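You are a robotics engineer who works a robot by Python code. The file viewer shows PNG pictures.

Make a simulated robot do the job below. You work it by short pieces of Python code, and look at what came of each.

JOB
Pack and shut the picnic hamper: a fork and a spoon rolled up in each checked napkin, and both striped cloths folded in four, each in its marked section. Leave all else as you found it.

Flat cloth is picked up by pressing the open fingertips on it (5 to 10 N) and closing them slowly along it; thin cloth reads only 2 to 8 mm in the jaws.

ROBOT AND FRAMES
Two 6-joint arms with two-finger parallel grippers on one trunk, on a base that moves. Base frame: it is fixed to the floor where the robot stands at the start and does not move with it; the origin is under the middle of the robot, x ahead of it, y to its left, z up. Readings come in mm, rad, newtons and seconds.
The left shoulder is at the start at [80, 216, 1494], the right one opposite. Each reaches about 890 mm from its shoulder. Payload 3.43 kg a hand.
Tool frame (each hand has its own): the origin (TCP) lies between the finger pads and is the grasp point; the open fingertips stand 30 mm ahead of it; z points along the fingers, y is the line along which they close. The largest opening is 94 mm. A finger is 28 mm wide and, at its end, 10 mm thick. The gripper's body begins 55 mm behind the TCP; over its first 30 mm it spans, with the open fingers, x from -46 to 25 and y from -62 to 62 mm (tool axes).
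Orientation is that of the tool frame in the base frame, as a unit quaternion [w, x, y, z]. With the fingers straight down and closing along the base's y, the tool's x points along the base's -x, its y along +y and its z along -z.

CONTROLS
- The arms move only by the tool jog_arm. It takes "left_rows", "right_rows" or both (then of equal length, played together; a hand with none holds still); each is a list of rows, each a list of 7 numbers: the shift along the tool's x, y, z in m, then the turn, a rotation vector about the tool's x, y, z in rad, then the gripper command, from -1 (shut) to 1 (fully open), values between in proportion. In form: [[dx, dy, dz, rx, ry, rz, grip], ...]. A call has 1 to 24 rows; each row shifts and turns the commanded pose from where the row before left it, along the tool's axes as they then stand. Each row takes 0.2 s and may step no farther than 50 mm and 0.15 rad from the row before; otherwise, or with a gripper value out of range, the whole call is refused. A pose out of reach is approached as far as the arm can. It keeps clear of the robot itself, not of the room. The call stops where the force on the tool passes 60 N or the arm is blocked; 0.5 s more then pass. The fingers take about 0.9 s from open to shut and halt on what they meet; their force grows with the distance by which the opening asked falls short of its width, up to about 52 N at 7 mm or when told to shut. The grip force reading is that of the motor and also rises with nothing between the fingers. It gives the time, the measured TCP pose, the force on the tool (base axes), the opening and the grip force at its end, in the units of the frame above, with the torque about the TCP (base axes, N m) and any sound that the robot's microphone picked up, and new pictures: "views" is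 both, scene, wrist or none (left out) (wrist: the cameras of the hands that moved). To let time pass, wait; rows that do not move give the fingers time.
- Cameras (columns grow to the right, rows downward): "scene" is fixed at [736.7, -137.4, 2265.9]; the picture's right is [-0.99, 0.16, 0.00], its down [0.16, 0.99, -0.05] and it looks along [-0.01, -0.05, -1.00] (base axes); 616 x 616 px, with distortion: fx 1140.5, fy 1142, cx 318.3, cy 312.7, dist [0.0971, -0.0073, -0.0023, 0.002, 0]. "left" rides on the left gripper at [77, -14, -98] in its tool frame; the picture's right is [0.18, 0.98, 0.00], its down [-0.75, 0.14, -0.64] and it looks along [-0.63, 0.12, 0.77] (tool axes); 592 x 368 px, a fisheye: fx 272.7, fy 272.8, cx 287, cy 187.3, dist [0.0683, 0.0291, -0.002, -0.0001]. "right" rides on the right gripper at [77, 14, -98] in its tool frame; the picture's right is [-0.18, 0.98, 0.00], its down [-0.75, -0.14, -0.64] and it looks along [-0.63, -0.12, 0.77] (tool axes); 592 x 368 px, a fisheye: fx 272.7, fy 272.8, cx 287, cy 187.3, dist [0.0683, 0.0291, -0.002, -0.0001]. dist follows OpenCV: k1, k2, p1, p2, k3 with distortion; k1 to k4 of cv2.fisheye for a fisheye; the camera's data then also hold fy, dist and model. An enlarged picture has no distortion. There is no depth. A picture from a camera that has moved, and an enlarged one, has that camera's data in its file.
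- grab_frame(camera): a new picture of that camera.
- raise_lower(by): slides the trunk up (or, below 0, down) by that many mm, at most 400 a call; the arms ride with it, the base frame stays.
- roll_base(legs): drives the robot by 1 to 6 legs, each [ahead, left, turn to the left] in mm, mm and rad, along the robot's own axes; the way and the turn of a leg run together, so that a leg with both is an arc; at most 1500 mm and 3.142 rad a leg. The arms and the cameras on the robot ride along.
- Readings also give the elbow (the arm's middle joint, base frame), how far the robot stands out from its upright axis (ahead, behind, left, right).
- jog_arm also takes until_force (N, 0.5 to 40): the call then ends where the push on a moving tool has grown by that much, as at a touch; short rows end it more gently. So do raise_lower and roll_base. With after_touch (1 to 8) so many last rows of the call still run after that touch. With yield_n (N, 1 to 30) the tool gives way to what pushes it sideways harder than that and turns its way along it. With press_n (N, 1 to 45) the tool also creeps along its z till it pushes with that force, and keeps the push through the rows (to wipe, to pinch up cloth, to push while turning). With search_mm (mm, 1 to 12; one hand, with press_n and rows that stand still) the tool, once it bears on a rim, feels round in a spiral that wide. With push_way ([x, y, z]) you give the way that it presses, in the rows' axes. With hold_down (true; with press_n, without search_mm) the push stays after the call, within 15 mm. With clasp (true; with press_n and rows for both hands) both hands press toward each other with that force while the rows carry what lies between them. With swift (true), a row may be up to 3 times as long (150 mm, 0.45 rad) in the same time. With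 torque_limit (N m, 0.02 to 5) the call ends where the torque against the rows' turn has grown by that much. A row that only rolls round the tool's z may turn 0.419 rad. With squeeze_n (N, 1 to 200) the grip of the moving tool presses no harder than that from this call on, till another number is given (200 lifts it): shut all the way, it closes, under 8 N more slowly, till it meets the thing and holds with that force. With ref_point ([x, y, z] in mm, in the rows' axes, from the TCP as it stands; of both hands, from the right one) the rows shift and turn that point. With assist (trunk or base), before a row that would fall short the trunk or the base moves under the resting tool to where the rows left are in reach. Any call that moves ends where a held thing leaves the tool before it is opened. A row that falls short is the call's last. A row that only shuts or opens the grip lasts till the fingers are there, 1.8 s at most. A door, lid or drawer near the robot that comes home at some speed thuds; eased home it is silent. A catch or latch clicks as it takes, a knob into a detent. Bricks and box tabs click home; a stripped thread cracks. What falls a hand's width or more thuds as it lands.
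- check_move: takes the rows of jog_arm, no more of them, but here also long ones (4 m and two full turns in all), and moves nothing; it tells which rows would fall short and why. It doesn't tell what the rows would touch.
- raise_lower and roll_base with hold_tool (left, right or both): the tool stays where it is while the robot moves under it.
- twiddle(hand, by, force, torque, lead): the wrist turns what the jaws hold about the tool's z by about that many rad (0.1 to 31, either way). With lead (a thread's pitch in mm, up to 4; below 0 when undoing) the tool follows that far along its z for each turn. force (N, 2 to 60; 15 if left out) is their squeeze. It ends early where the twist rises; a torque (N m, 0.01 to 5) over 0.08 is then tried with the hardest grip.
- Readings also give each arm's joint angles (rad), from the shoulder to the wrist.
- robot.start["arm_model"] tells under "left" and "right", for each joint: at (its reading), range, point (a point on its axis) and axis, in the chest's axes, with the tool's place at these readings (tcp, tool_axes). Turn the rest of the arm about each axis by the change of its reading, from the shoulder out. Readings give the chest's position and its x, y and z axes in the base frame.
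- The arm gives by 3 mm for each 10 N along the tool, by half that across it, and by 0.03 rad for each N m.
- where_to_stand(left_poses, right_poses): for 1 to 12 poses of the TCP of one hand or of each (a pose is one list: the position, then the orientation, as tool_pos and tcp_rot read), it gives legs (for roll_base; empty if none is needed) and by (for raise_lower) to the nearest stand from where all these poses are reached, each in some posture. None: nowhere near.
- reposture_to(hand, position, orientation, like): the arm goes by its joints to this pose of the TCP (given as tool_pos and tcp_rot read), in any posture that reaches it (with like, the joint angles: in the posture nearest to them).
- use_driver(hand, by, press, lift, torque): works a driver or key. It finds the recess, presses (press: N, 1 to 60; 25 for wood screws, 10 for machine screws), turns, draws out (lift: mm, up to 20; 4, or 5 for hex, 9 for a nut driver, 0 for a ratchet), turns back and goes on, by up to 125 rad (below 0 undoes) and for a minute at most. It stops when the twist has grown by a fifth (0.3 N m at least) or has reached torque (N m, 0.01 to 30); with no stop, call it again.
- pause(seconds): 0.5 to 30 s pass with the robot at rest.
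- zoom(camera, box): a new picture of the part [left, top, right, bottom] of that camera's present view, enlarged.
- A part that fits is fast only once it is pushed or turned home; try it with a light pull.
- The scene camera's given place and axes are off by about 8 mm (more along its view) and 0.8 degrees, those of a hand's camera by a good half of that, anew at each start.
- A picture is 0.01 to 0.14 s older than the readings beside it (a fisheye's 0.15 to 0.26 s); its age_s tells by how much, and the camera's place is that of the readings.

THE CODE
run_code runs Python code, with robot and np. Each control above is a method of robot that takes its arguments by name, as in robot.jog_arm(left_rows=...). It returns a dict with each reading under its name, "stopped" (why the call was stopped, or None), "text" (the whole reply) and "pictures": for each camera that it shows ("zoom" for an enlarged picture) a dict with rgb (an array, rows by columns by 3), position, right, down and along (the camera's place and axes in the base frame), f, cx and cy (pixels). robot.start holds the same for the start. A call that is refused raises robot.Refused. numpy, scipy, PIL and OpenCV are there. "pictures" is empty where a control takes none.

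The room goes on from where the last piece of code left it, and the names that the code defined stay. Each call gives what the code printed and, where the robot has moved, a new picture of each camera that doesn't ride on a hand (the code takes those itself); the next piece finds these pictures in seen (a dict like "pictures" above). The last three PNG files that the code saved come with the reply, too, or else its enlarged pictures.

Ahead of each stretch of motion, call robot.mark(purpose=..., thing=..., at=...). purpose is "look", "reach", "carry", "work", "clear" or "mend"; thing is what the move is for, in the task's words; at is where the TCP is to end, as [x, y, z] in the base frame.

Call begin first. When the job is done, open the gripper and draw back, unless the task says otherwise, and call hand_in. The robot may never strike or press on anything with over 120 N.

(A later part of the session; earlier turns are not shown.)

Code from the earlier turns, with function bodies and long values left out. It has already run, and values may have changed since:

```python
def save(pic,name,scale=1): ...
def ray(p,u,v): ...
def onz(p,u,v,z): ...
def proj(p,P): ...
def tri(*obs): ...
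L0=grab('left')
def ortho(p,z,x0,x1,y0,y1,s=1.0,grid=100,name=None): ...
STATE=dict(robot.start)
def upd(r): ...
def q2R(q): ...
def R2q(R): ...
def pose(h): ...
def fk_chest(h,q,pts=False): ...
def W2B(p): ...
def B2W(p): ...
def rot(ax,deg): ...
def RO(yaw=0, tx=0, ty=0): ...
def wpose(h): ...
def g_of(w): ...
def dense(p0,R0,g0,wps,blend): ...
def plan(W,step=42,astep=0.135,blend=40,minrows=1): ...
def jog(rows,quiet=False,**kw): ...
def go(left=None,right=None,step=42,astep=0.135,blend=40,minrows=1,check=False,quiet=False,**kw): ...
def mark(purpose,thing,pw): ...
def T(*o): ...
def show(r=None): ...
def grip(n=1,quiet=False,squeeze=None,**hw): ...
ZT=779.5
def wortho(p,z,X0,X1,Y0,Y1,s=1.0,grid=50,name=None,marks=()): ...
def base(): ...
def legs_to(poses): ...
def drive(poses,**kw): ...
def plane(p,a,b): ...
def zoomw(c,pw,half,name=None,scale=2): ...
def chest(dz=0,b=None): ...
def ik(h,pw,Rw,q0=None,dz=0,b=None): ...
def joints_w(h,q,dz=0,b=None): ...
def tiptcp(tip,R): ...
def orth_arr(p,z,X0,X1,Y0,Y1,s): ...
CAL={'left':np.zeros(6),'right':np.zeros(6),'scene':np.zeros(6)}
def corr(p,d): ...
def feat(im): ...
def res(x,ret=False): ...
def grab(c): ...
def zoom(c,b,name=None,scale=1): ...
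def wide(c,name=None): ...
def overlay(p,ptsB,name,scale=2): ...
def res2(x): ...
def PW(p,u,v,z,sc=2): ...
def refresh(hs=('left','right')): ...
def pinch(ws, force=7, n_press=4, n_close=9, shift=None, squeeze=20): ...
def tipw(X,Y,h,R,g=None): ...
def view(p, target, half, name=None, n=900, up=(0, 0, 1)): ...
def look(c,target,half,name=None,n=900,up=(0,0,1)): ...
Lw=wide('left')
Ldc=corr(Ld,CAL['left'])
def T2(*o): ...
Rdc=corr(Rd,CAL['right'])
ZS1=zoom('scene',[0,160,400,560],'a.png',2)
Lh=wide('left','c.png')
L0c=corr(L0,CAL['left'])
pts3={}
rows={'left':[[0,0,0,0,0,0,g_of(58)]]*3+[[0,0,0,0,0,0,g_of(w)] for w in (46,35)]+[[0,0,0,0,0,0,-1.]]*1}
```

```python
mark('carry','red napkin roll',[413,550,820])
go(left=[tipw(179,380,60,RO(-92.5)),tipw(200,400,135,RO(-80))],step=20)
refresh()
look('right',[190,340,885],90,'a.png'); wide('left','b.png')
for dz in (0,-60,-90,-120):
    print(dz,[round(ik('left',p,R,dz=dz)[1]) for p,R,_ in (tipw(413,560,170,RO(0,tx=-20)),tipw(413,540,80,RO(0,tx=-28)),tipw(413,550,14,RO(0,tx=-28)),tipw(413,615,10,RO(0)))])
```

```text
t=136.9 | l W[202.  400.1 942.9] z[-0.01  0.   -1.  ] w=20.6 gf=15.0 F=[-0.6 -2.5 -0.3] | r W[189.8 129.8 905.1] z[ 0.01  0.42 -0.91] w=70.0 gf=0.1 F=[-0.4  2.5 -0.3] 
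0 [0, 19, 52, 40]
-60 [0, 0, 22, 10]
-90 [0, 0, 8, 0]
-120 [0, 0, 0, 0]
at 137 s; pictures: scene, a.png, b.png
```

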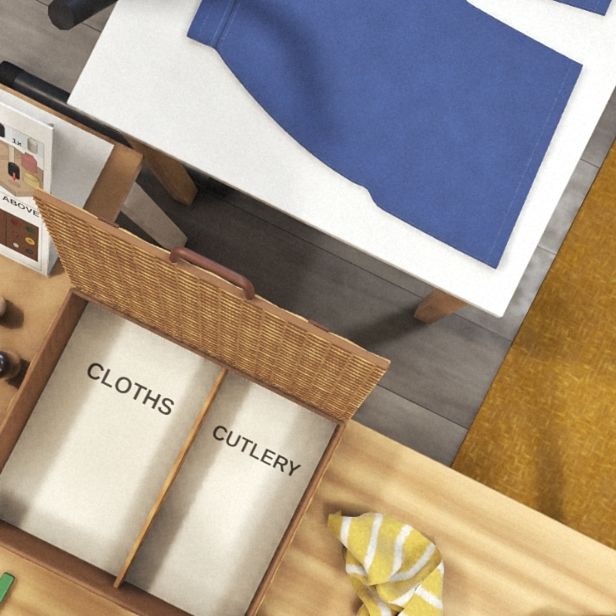

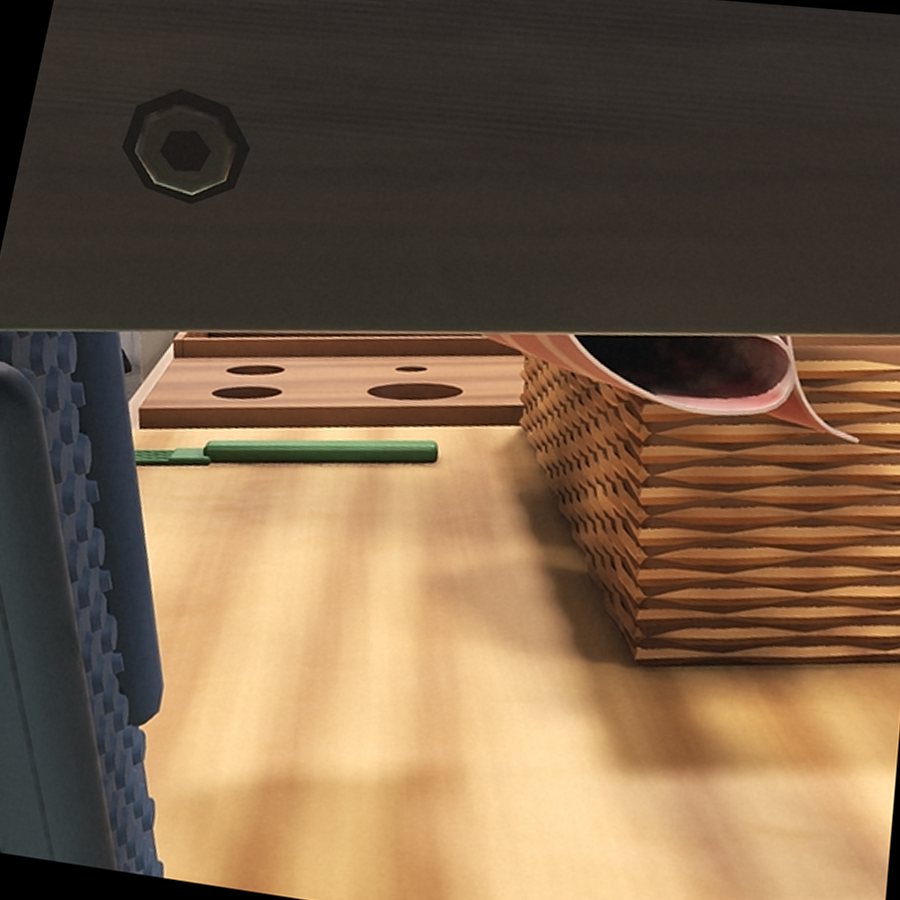

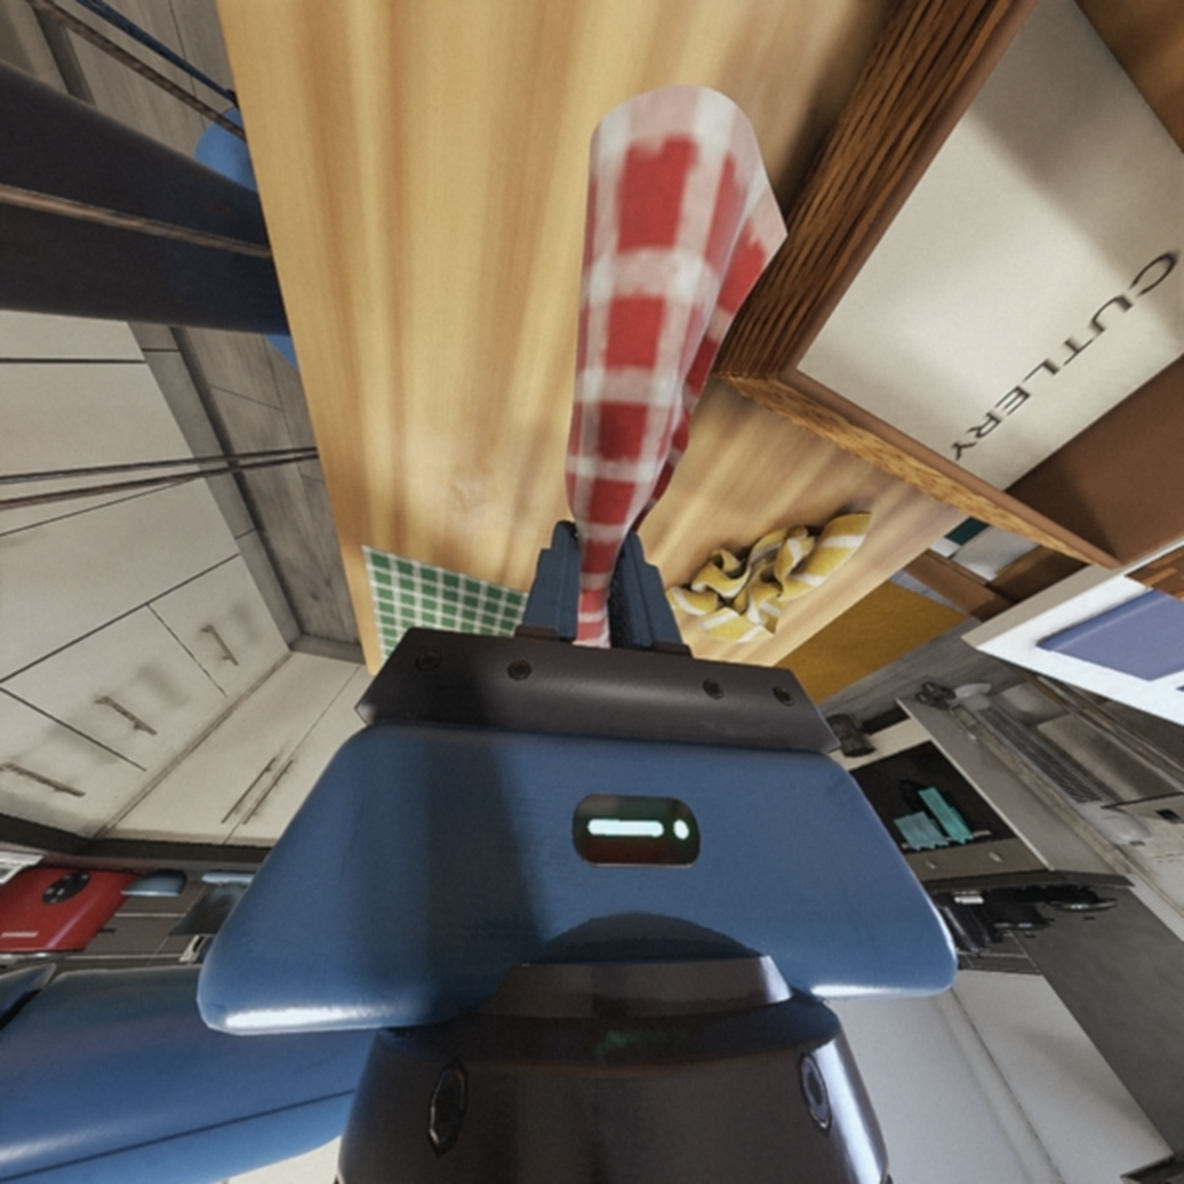

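```python
wp=[tipw(260,450,172,RO(-55,tx=-5)),tipw(412,552,170,RO(0,tx=-28))]
go(left=wp,check=True)
go(left=wp,step=28,astep=0.11)
r=upd(robot.raise_lower(by=-112,hold_tool='right')); show(r); print(STATE['chest position'])
refresh()
Lw=wide('left','a.png'); zoom('scene',[100,380,336,616],'b.png',1)
```

```text
11 every row is in reach
t=140.3 | l W[412.7 565.9 978. ] z[-0.   -0.46 -0.89] w=19.2 gf=14.8 F=[-0.6 -0.5  0.2] | r W[190.  129.9 905. ] z[ 0.01  0.42 -0.91] w=70.0 gf=0.0 F=[-0.5  2.6 -0.5] 
t=142.5 | l W[413.6 565.4 866.5] z[-0.   -0.46 -0.89] w=19.2 gf=14.9 F=[ 0.8 -0.5 -0.2] | r W[190.4 130.  905.5] z[ 0.01  0.42 -0.91] w=70.0 gf=0.1 F=[-0.8  2.7 -0.3] 
[1100.4, 634.8, 1380.5]
at 143 s; pictures: scene, a.png, b.png
```

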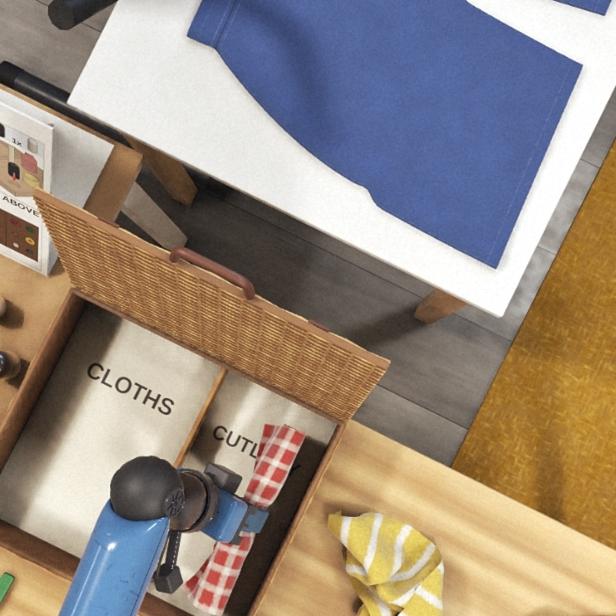

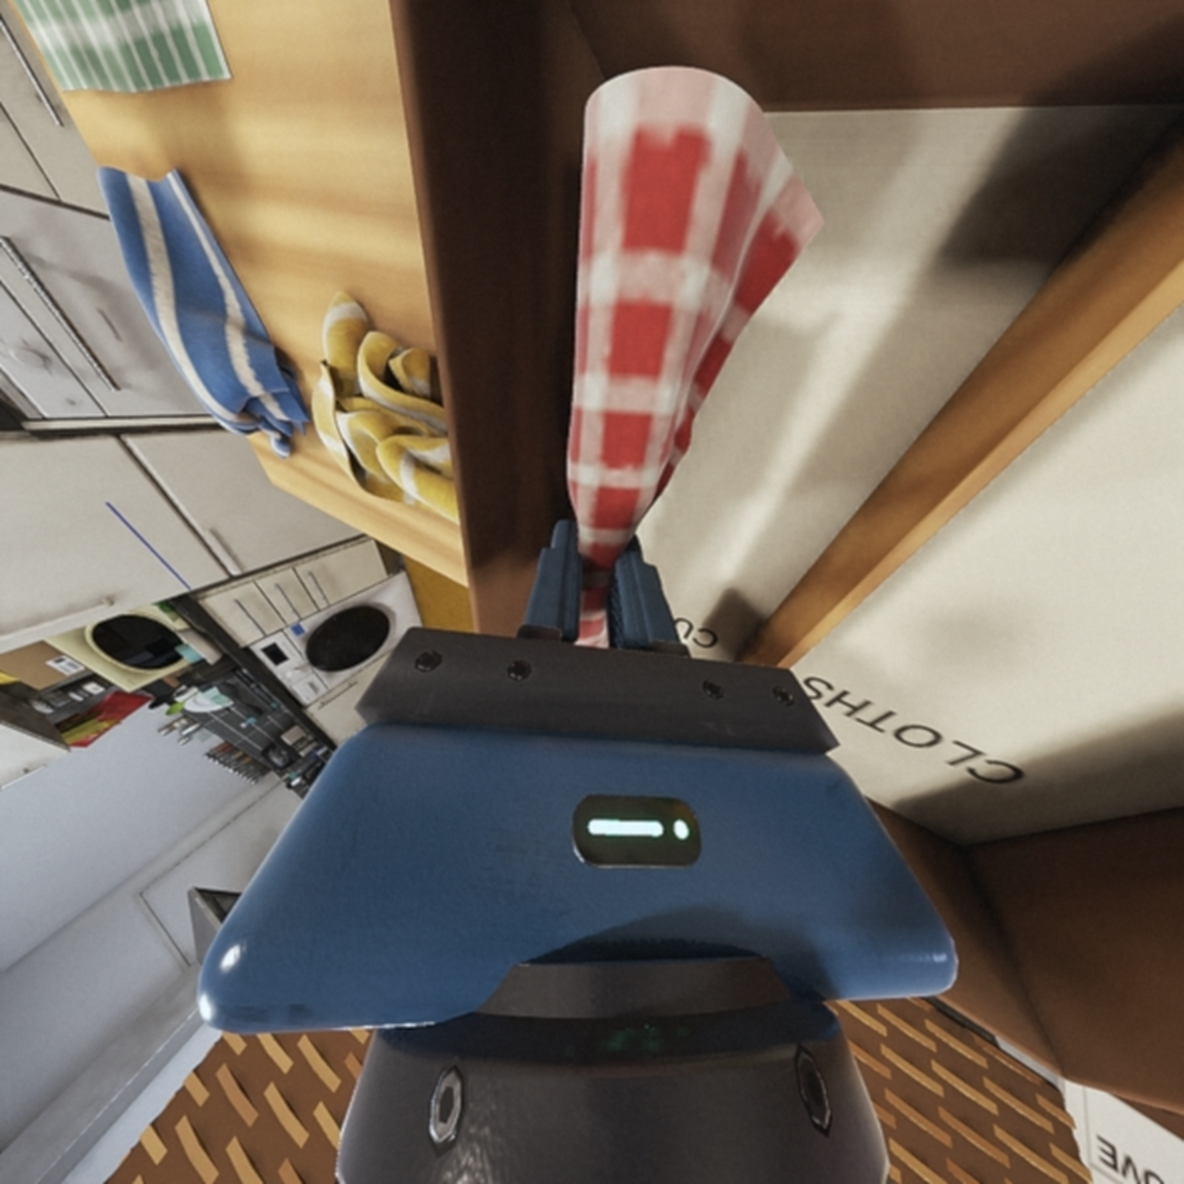

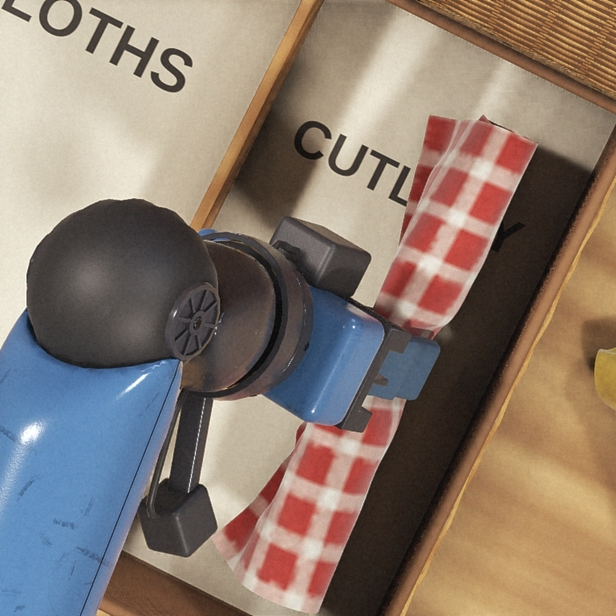

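```python
go(left=[tipw(413,556,42,RO(0,tx=-30)),tipw(413,578,26,RO(0,tx=-30)),tipw(413,598,19,RO(0,tx=-26))],step=8,astep=0.08)
refresh()
Lw=wide('left','a.png'); zoom('scene',[100,380,336,616],'b.png',2)
```

```text
t=145.2 | l W[411.9 611.4 825.2] z[-0.   -0.44 -0.9 ] w=19.2 gf=15.2 F=[-0.7 -3.1 -0.2] | r W[190.2 130.  904.9] z[ 0.01  0.42 -0.91] w=70.0 gf=0.1 F=[-0.9  2.7 -0.3]
at 146 s; pictures: scene, a.png, b.png
```

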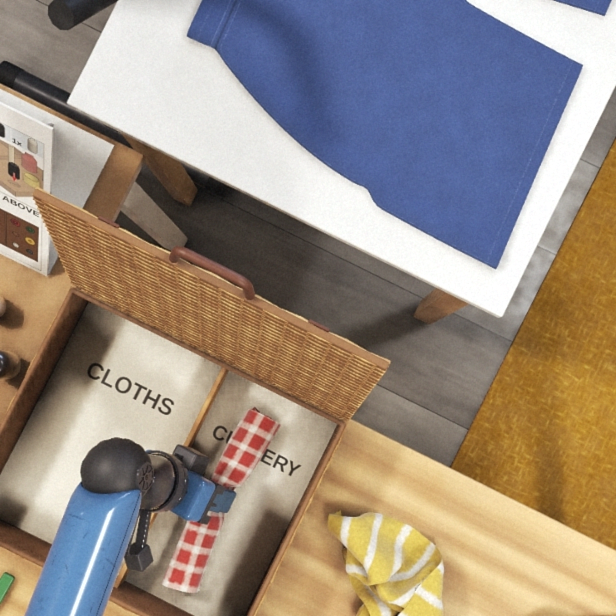

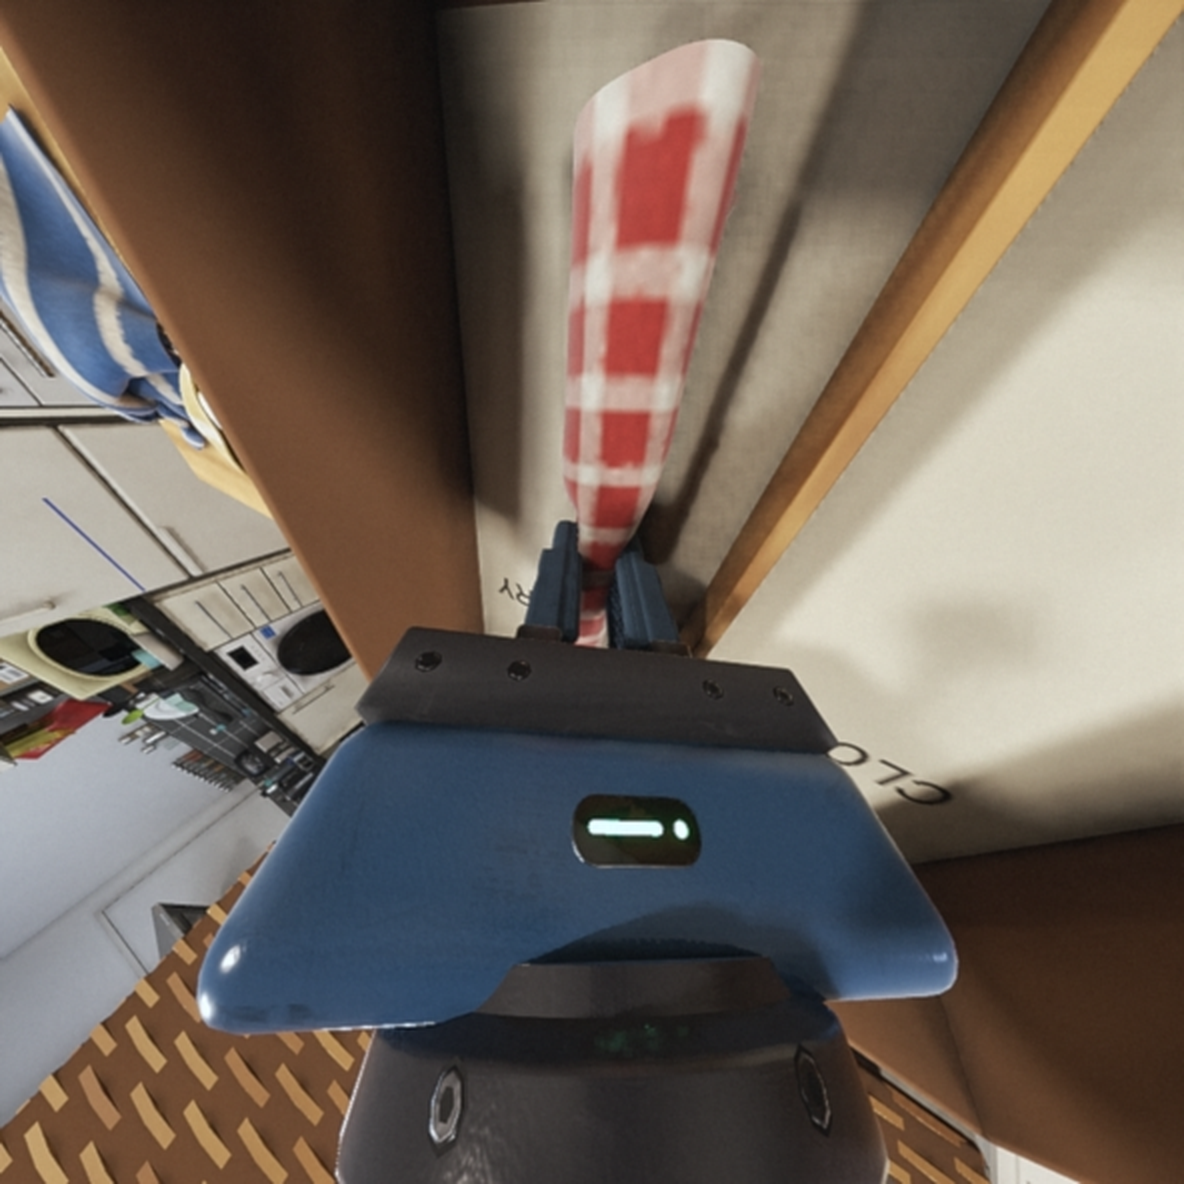

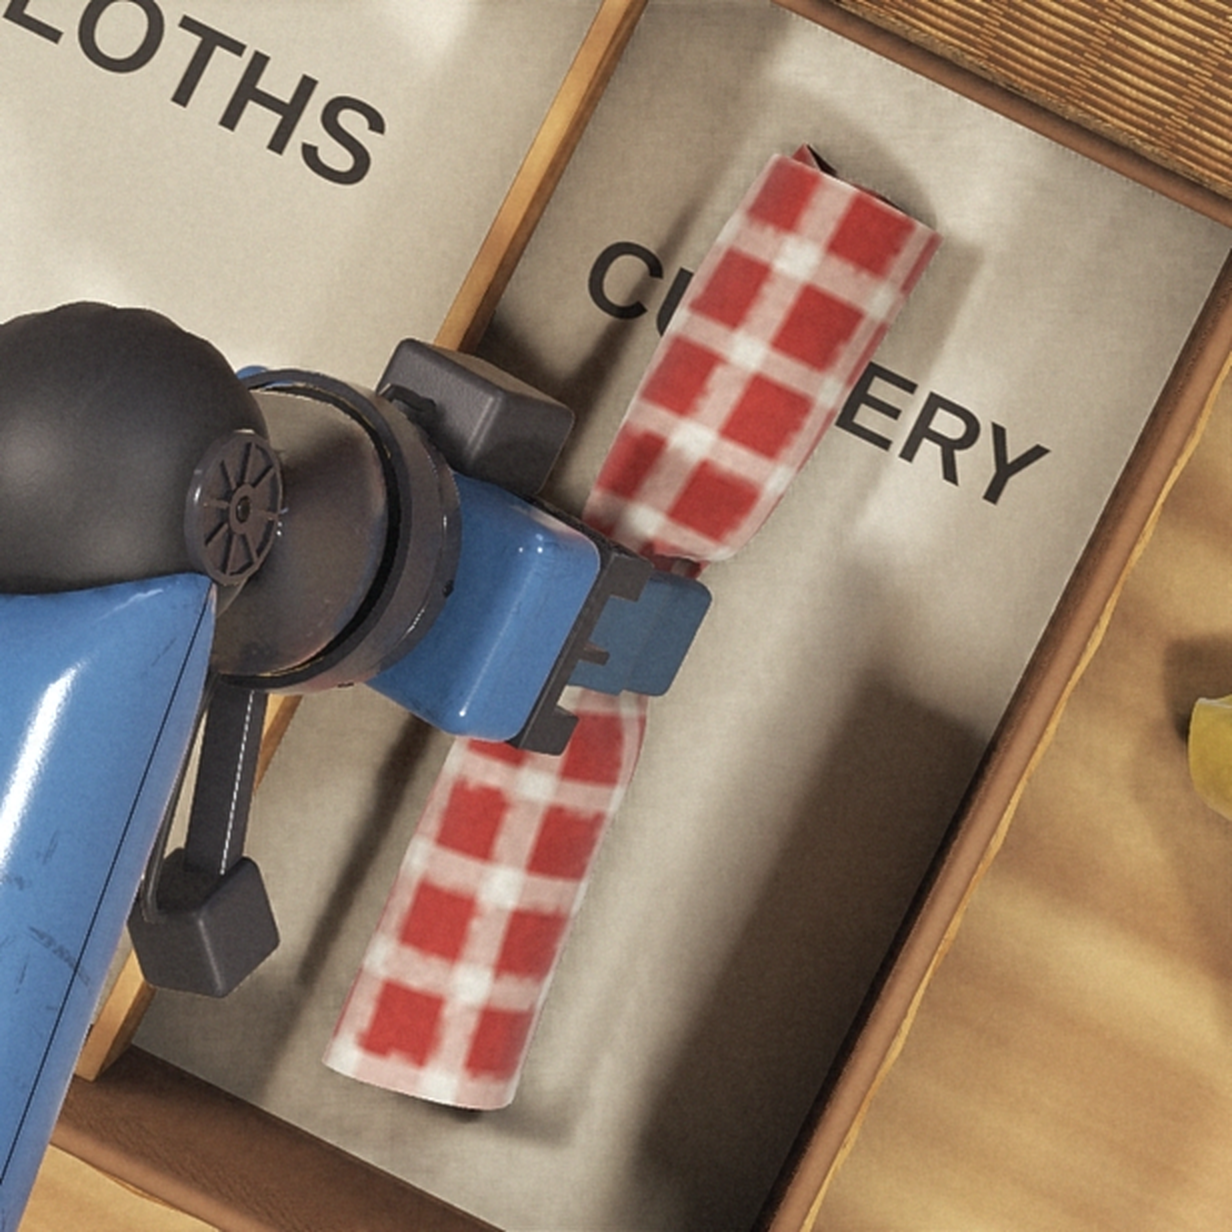

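```python
go(left=[tipw(413,609,13,RO(0,tx=-14)),tipw(413,617,9,RO(0,tx=-3))],step=8,astep=0.08)
grip(left=34)
mark('clear','red napkin roll',[330,617,945])
go(left=[tipw(413,617,70,RO(0)),tipw(395,617,135,RO(0)),tipw(330,617,138,RO(0))],step=25,blend=25)
refresh()
Lw=wide('left','a.png'); zoom('scene',[100,380,336,616],'b.png',2)
```

```text
t=147.5 | l W[412.4 617.7 819.8] z[-0.01 -0.05 -1.  ] w=19.2 gf=15.3 F=[-0.2 -1.3  0.8] | r W[190.1 129.8 904.8] z[ 0.01  0.42 -0.91] w=70.0 gf=0.1 F=[-0.8  2.6 -0.3] 
t=148.0 | l W[411.9 619.3 819.1] z[-0.01 -0.05 -1.  ] w=34.3 gf=0.1 F=[ 1.4  0.5 -0.7] | r W[190.3 130.2 904.8] z[ 0.01  0.42 -0.91] w=70.0 gf=0.1 F=[-0.8  2.7 -0.3] 
   {'left_mean force': [-0.78, 0.39, 0.5], 'right_mean force': [2.63, -0.87, -0.31]}
t=150.3 | l W[330.1 616.1 946.6] z[ 0.01  0.   -1.  ] w=34.3 gf=0.0 F=[-1.2  2.6  0.4] | r W[190.4 129.9 904.7] z[ 0.01  0.42 -0.91] w=70.0 gf=0.1 F=[-1.2  2.8 -0.3]
at 150 s; pictures: scene, a.png, b.png
```

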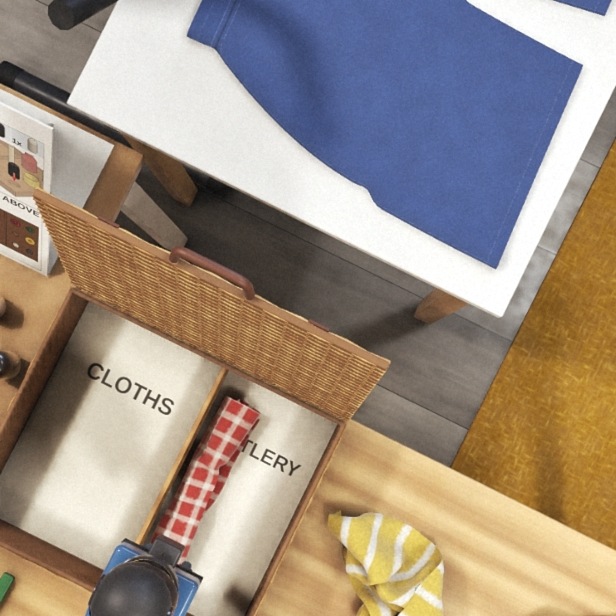

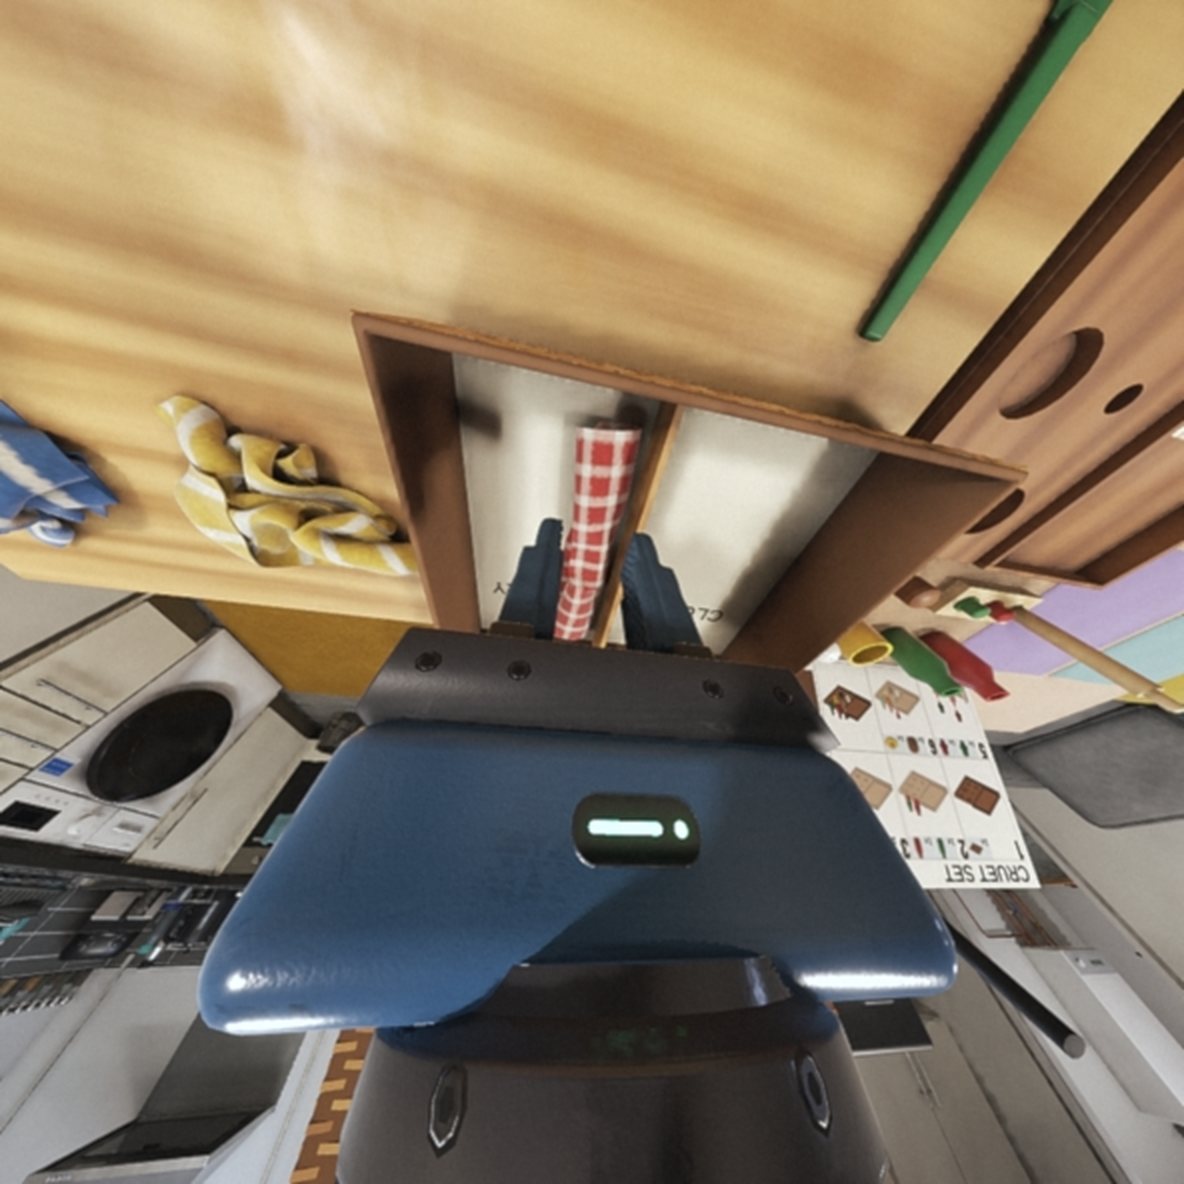

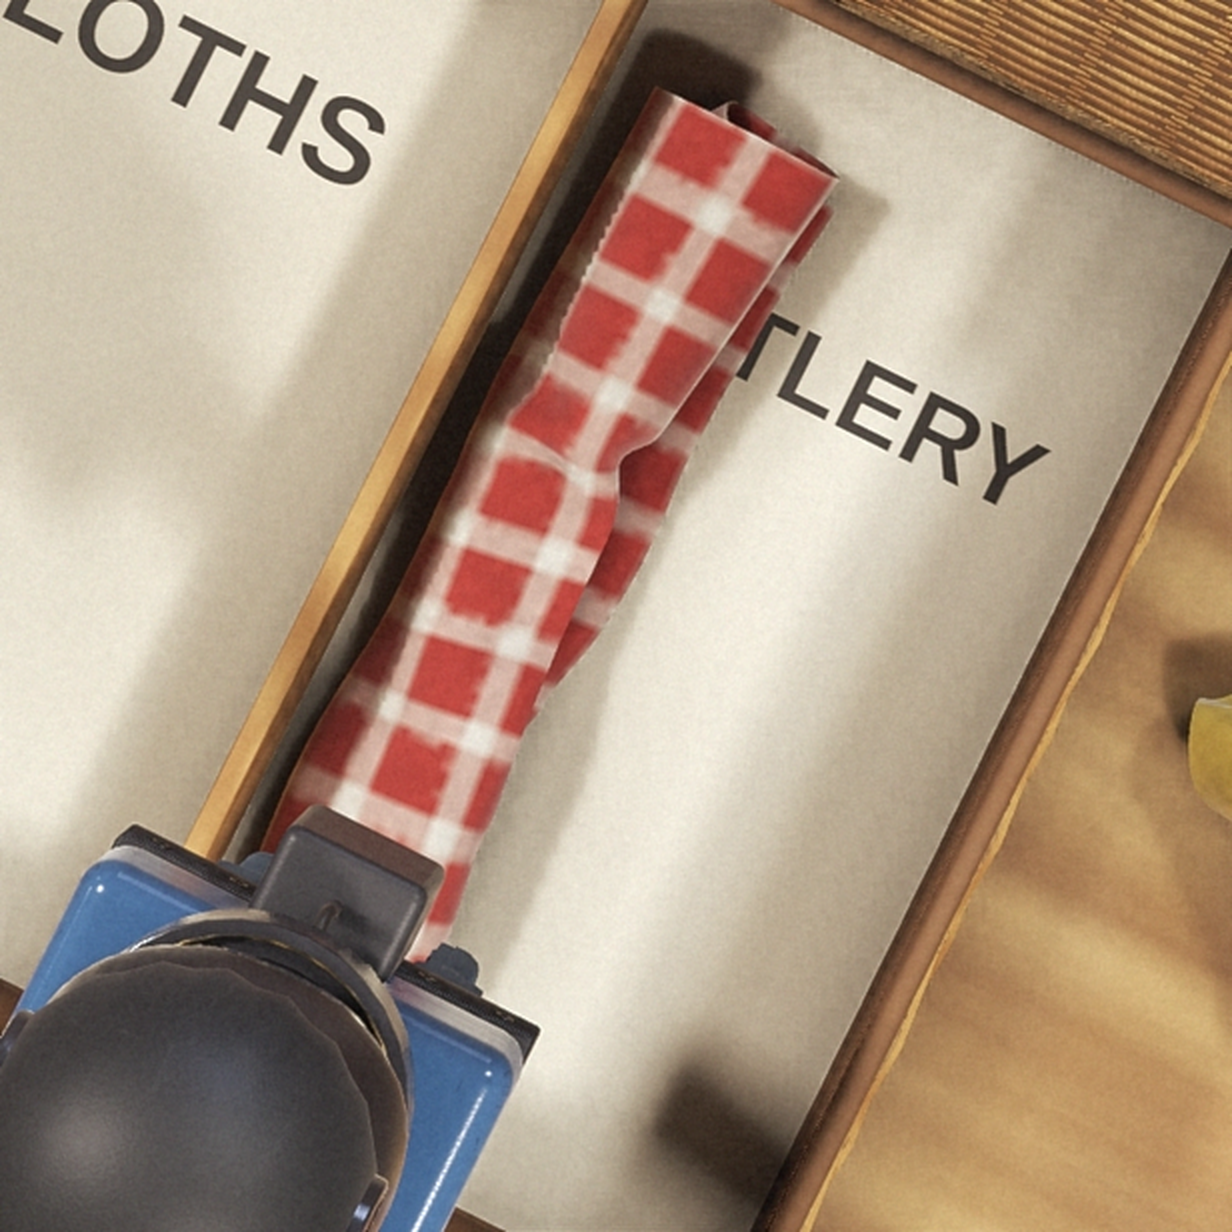

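```python
tests=[('left',[15,630,811],RO(89)),('left',[15,630,880],RO(89)),('left',[150,797,811],RO(0)),('left',[125,219,813],RO(0)),('left',[125,219,880],RO(0)),('right',[122,-8,811],RO()),('right',[122,-8,880],RO()),('right',[122,150,974],RO()),('right',[122,230,974],RO()),('right',[122,350,820],RO()),
('left',[40,386,990],RO(-90,ty=-10)),('left',[12,382,975],RO(-90,ty=-10)),('left',[86,459,811],RO(-93)),('left',[233,459,824],RO(-92,ty=18)),('right',[229,303,824],RO(88,ty=18)),('right',[130,140,950],RO(75,tx=35))]
for dz in(0,50,112):
    print(dz,[round(ik(h,p,R,dz=dz)[1]) for h,p,R in tests])
wortho(wide('left'),ZT+8,20,230,740,860,4,grid=10,name='a.png')
```

```text
0 [0, 0, 0, 0, 0, 0, 0, 34, 34, 0, 23, 16, 0, 0, 0, 35]
50 [0, 0, 0, 0, 0, 0, 0, 7, 7, 0, 0, 0, 0, 0, 0, 12]
112 [0, 0, 0, 0, 0, 0, 0, 0, 0, 0, 0, 0, 0, 0, 0, 0]
at 150 s; pictures: a.png
```

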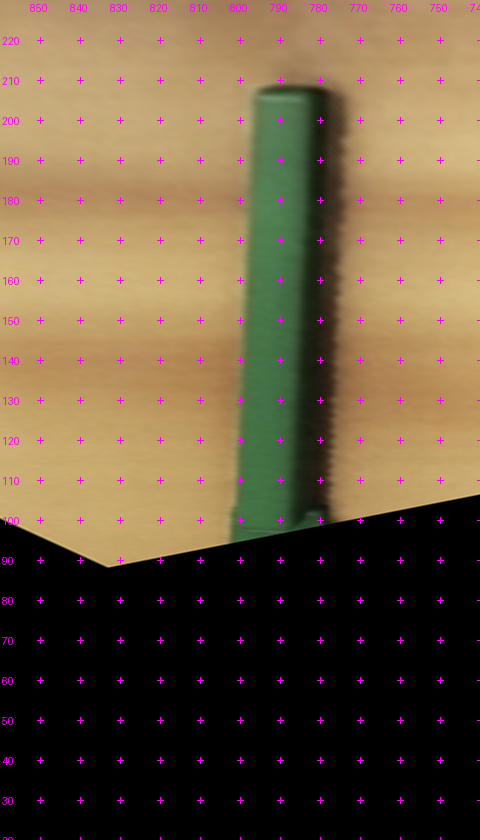

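```python
mark('reach','green spoon',[15,630,811])
r=upd(robot.raise_lower(by=105,hold_tool='both')); show(r)
refresh()
go(left=[([200,622,945],RO(25)),([30,630,890],RO(80)),([15,630,865],RO(89),g_of(36))],right=[([150,40,900],RO(35,tx=8)),([122,-5,880],RO(0),g_of(36))])
refresh()
wortho(wide('left'),ZT+8,-30,60,540,750,5,grid=10,name='a.png')
wortho(wide('right'),ZT+1,-40,270,-50,280,3,grid=10,name='b.png')
```

```text
t=152.5 | l W[330.3 615.5 945.9] z[ 0.01  0.   -1.  ] w=34.3 gf=0.1 F=[ 0.5 -0.6 -0.9] | r W[190.2 130.1 904.3] z[ 0.01  0.42 -0.91] w=70.0 gf=0.1 F=[-1.   2.4 -0.7] 
t=155.5 | l W[ 14.3 629.5 868.5] z[-0.01 -0.   -1.  ] w=34.3 gf=0.0 F=[ 1.1  2.  -1.7] | r W[121.3  -3.4 880.4] z[-0. -0. -1.] w=42.0 gf=0.1 F=[-0.6  1.9 -0.2]
at 156 s; pictures: scene, a.png, b.png
```

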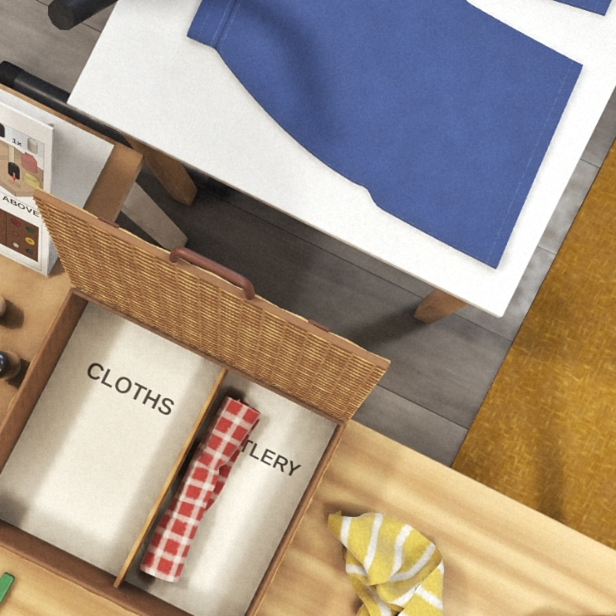

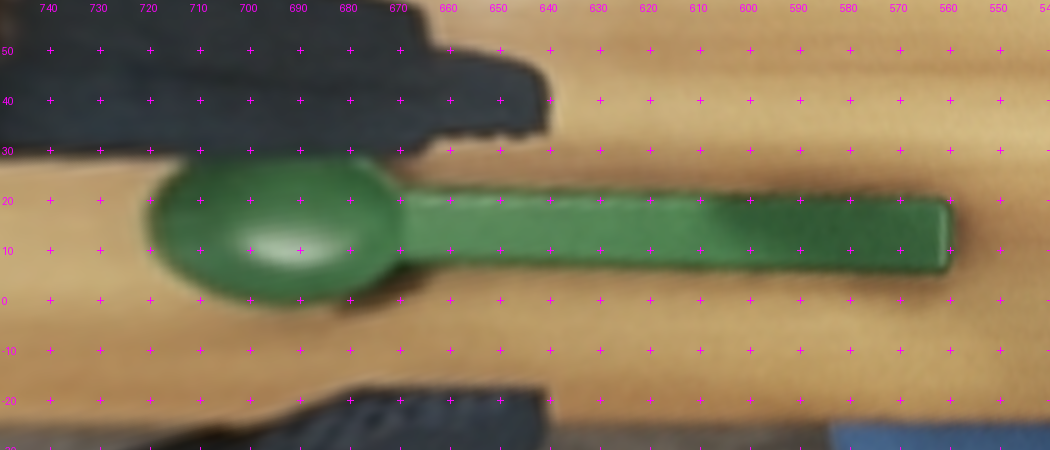

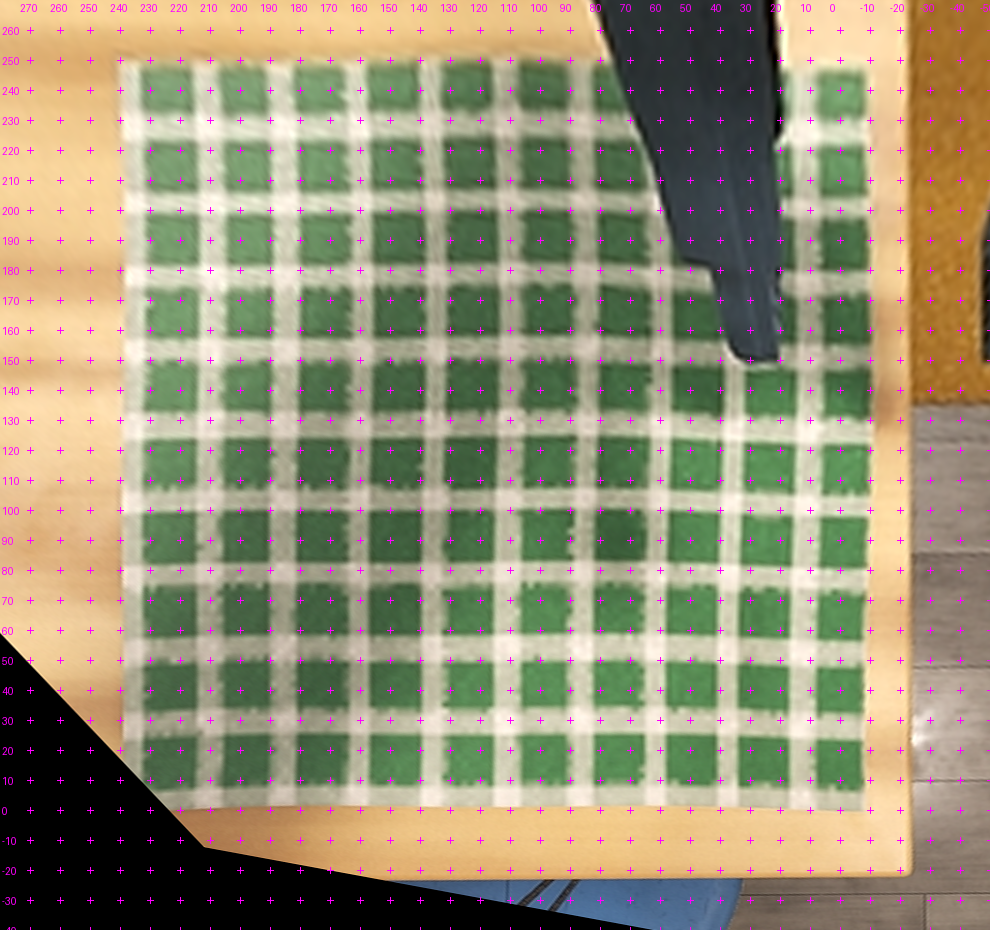

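```python
go(left=[([14.5,631,830],RO(89)),([14.5,631,811.5],RO(89))],step=16,quiet=True)
grip(left=0,squeeze=20)
refresh()
mark('carry','green spoon',[115.5,218,814.5])
go(left=[([16,628,865],RO(88)),([110,260,870],RO(8)),([115.5,218,850],RO(0))],step=40,quiet=True)
refresh()
go(left=[([115.5,218,815],RO(0))],step=12,quiet=True)
grip(left=30)
mark('reach','green fork',[140,792,811])
go(left=[([115.5,220,865],RO(0)),([138,760,880],RO(-2),g_of(36)),([140,792,860],RO(-2))],step=45,blend=30)
refresh()
wortho(wide('left'),ZT+8,20,230,740,860,4,grid=10,name='a.png')
wortho(wide('right'),ZT+9,20,230,150,280,4,grid=10,name='b.png')
```

```text
t=158.9 | l W[ 14.8 630.5 812.1] z[ 0.  0. -1.] w=15.0 gf=18.3 F=[0.  1.5 1.5] | r W[121.5  -3.5 880.4] z[-0. -0. -1.] w=35.0 gf=0.1 F=[-1.1  1.8 -0.9] 
   {'left_mean force': [0.44, -1.12, 0.64], 'right_mean force': [2.07, -0.08, -0.89]}
t=164.6 | l W[114.9 218.1 816.1] z[-0.  0. -1.] w=30.1 gf=0.0 F=[-0.3 -1.5 -0.7] | r W[121.6  -3.6 880.4] z[-0. -0. -1.] w=35.0 gf=0.0 F=[-0.8  2.1 -1.4] 
   {'left_mean force': [-0.98, 0.54, -0.91], 'right_mean force': [2.27, -0.52, -1.34]}
t=168.0 | l W[138.1 793.1 859.6] z[ 0.   -0.01 -1.  ] w=36.0 gf=0.1 F=[ 0.7  0.5 -0.2] | r W[121.7  -3.2 880.4] z[-0. -0. -1.] w=35.0 gf=0.0 F=[-1.3  1.4 -1.3]
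at 168 s; pictures: scene, a.png, b.png
```

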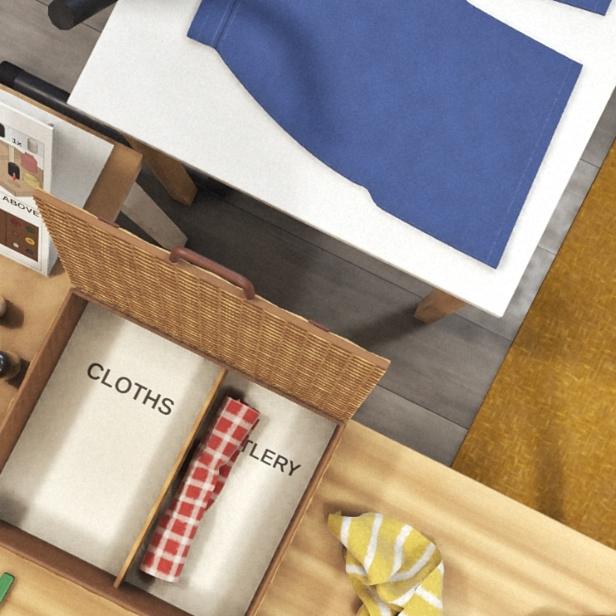

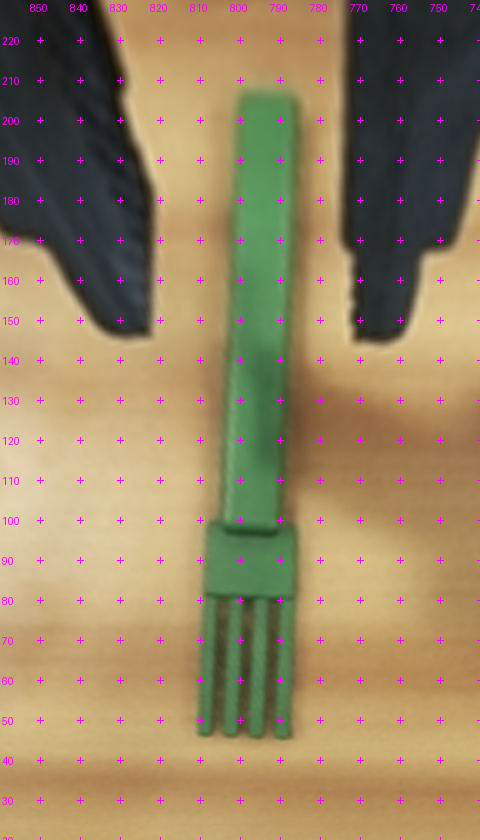

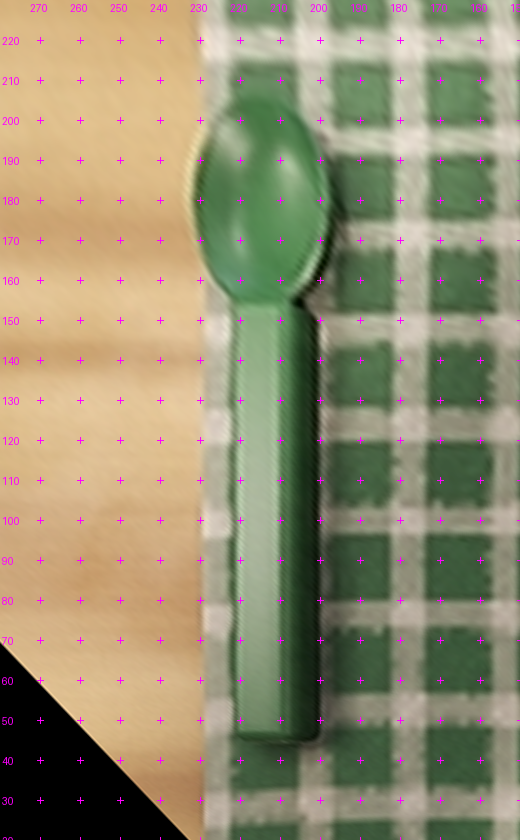

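```python
go(left=[([140,795.5,830],RO(-2.2)),([140,795.5,811.3],RO(-2.2))],step=15,quiet=True)
grip(left=0,squeeze=20)
refresh()
mark('carry','green fork',[139.5,218,821.5])
go(left=[([140,790,865],RO(-2)),([139.5,250,872],RO(0)),([139.5,218,845],RO(0))],step=42,blend=30,quiet=True)
refresh(); show()
Zl=zoom('left',[130,0,470,260],'a.png',2)
look('right',[125,218,795],90,'b.png')
```

```text
t=171.0 | l W[141.  795.1 811.7] z[-0.01  0.   -1.  ] w=15.0 gf=19.4 F=[0.7 1.9 0. ] | r W[121.5  -3.5 880.4] z[-0. -0. -1.] w=35.0 gf=0.0 F=[-1.3  1.4 -1.2] 
   {'left_mean force': [1.22, -1.52, -0.05], 'right_mean force': [1.87, 0.22, -1.18]}
t=174.6 | l W[138.3 218.8 843.2] z[ 0.  0. -1.] w=15.0 gf=19.0 F=[ 2.   0.2 -0.9] | r W[122.3  -4.5 881.3] z[-0. -0. -1.] w=35.0 gf=0.0 F=[-1.1  1.  -1.1]
at 175 s; pictures: scene, a.png, b.png
```

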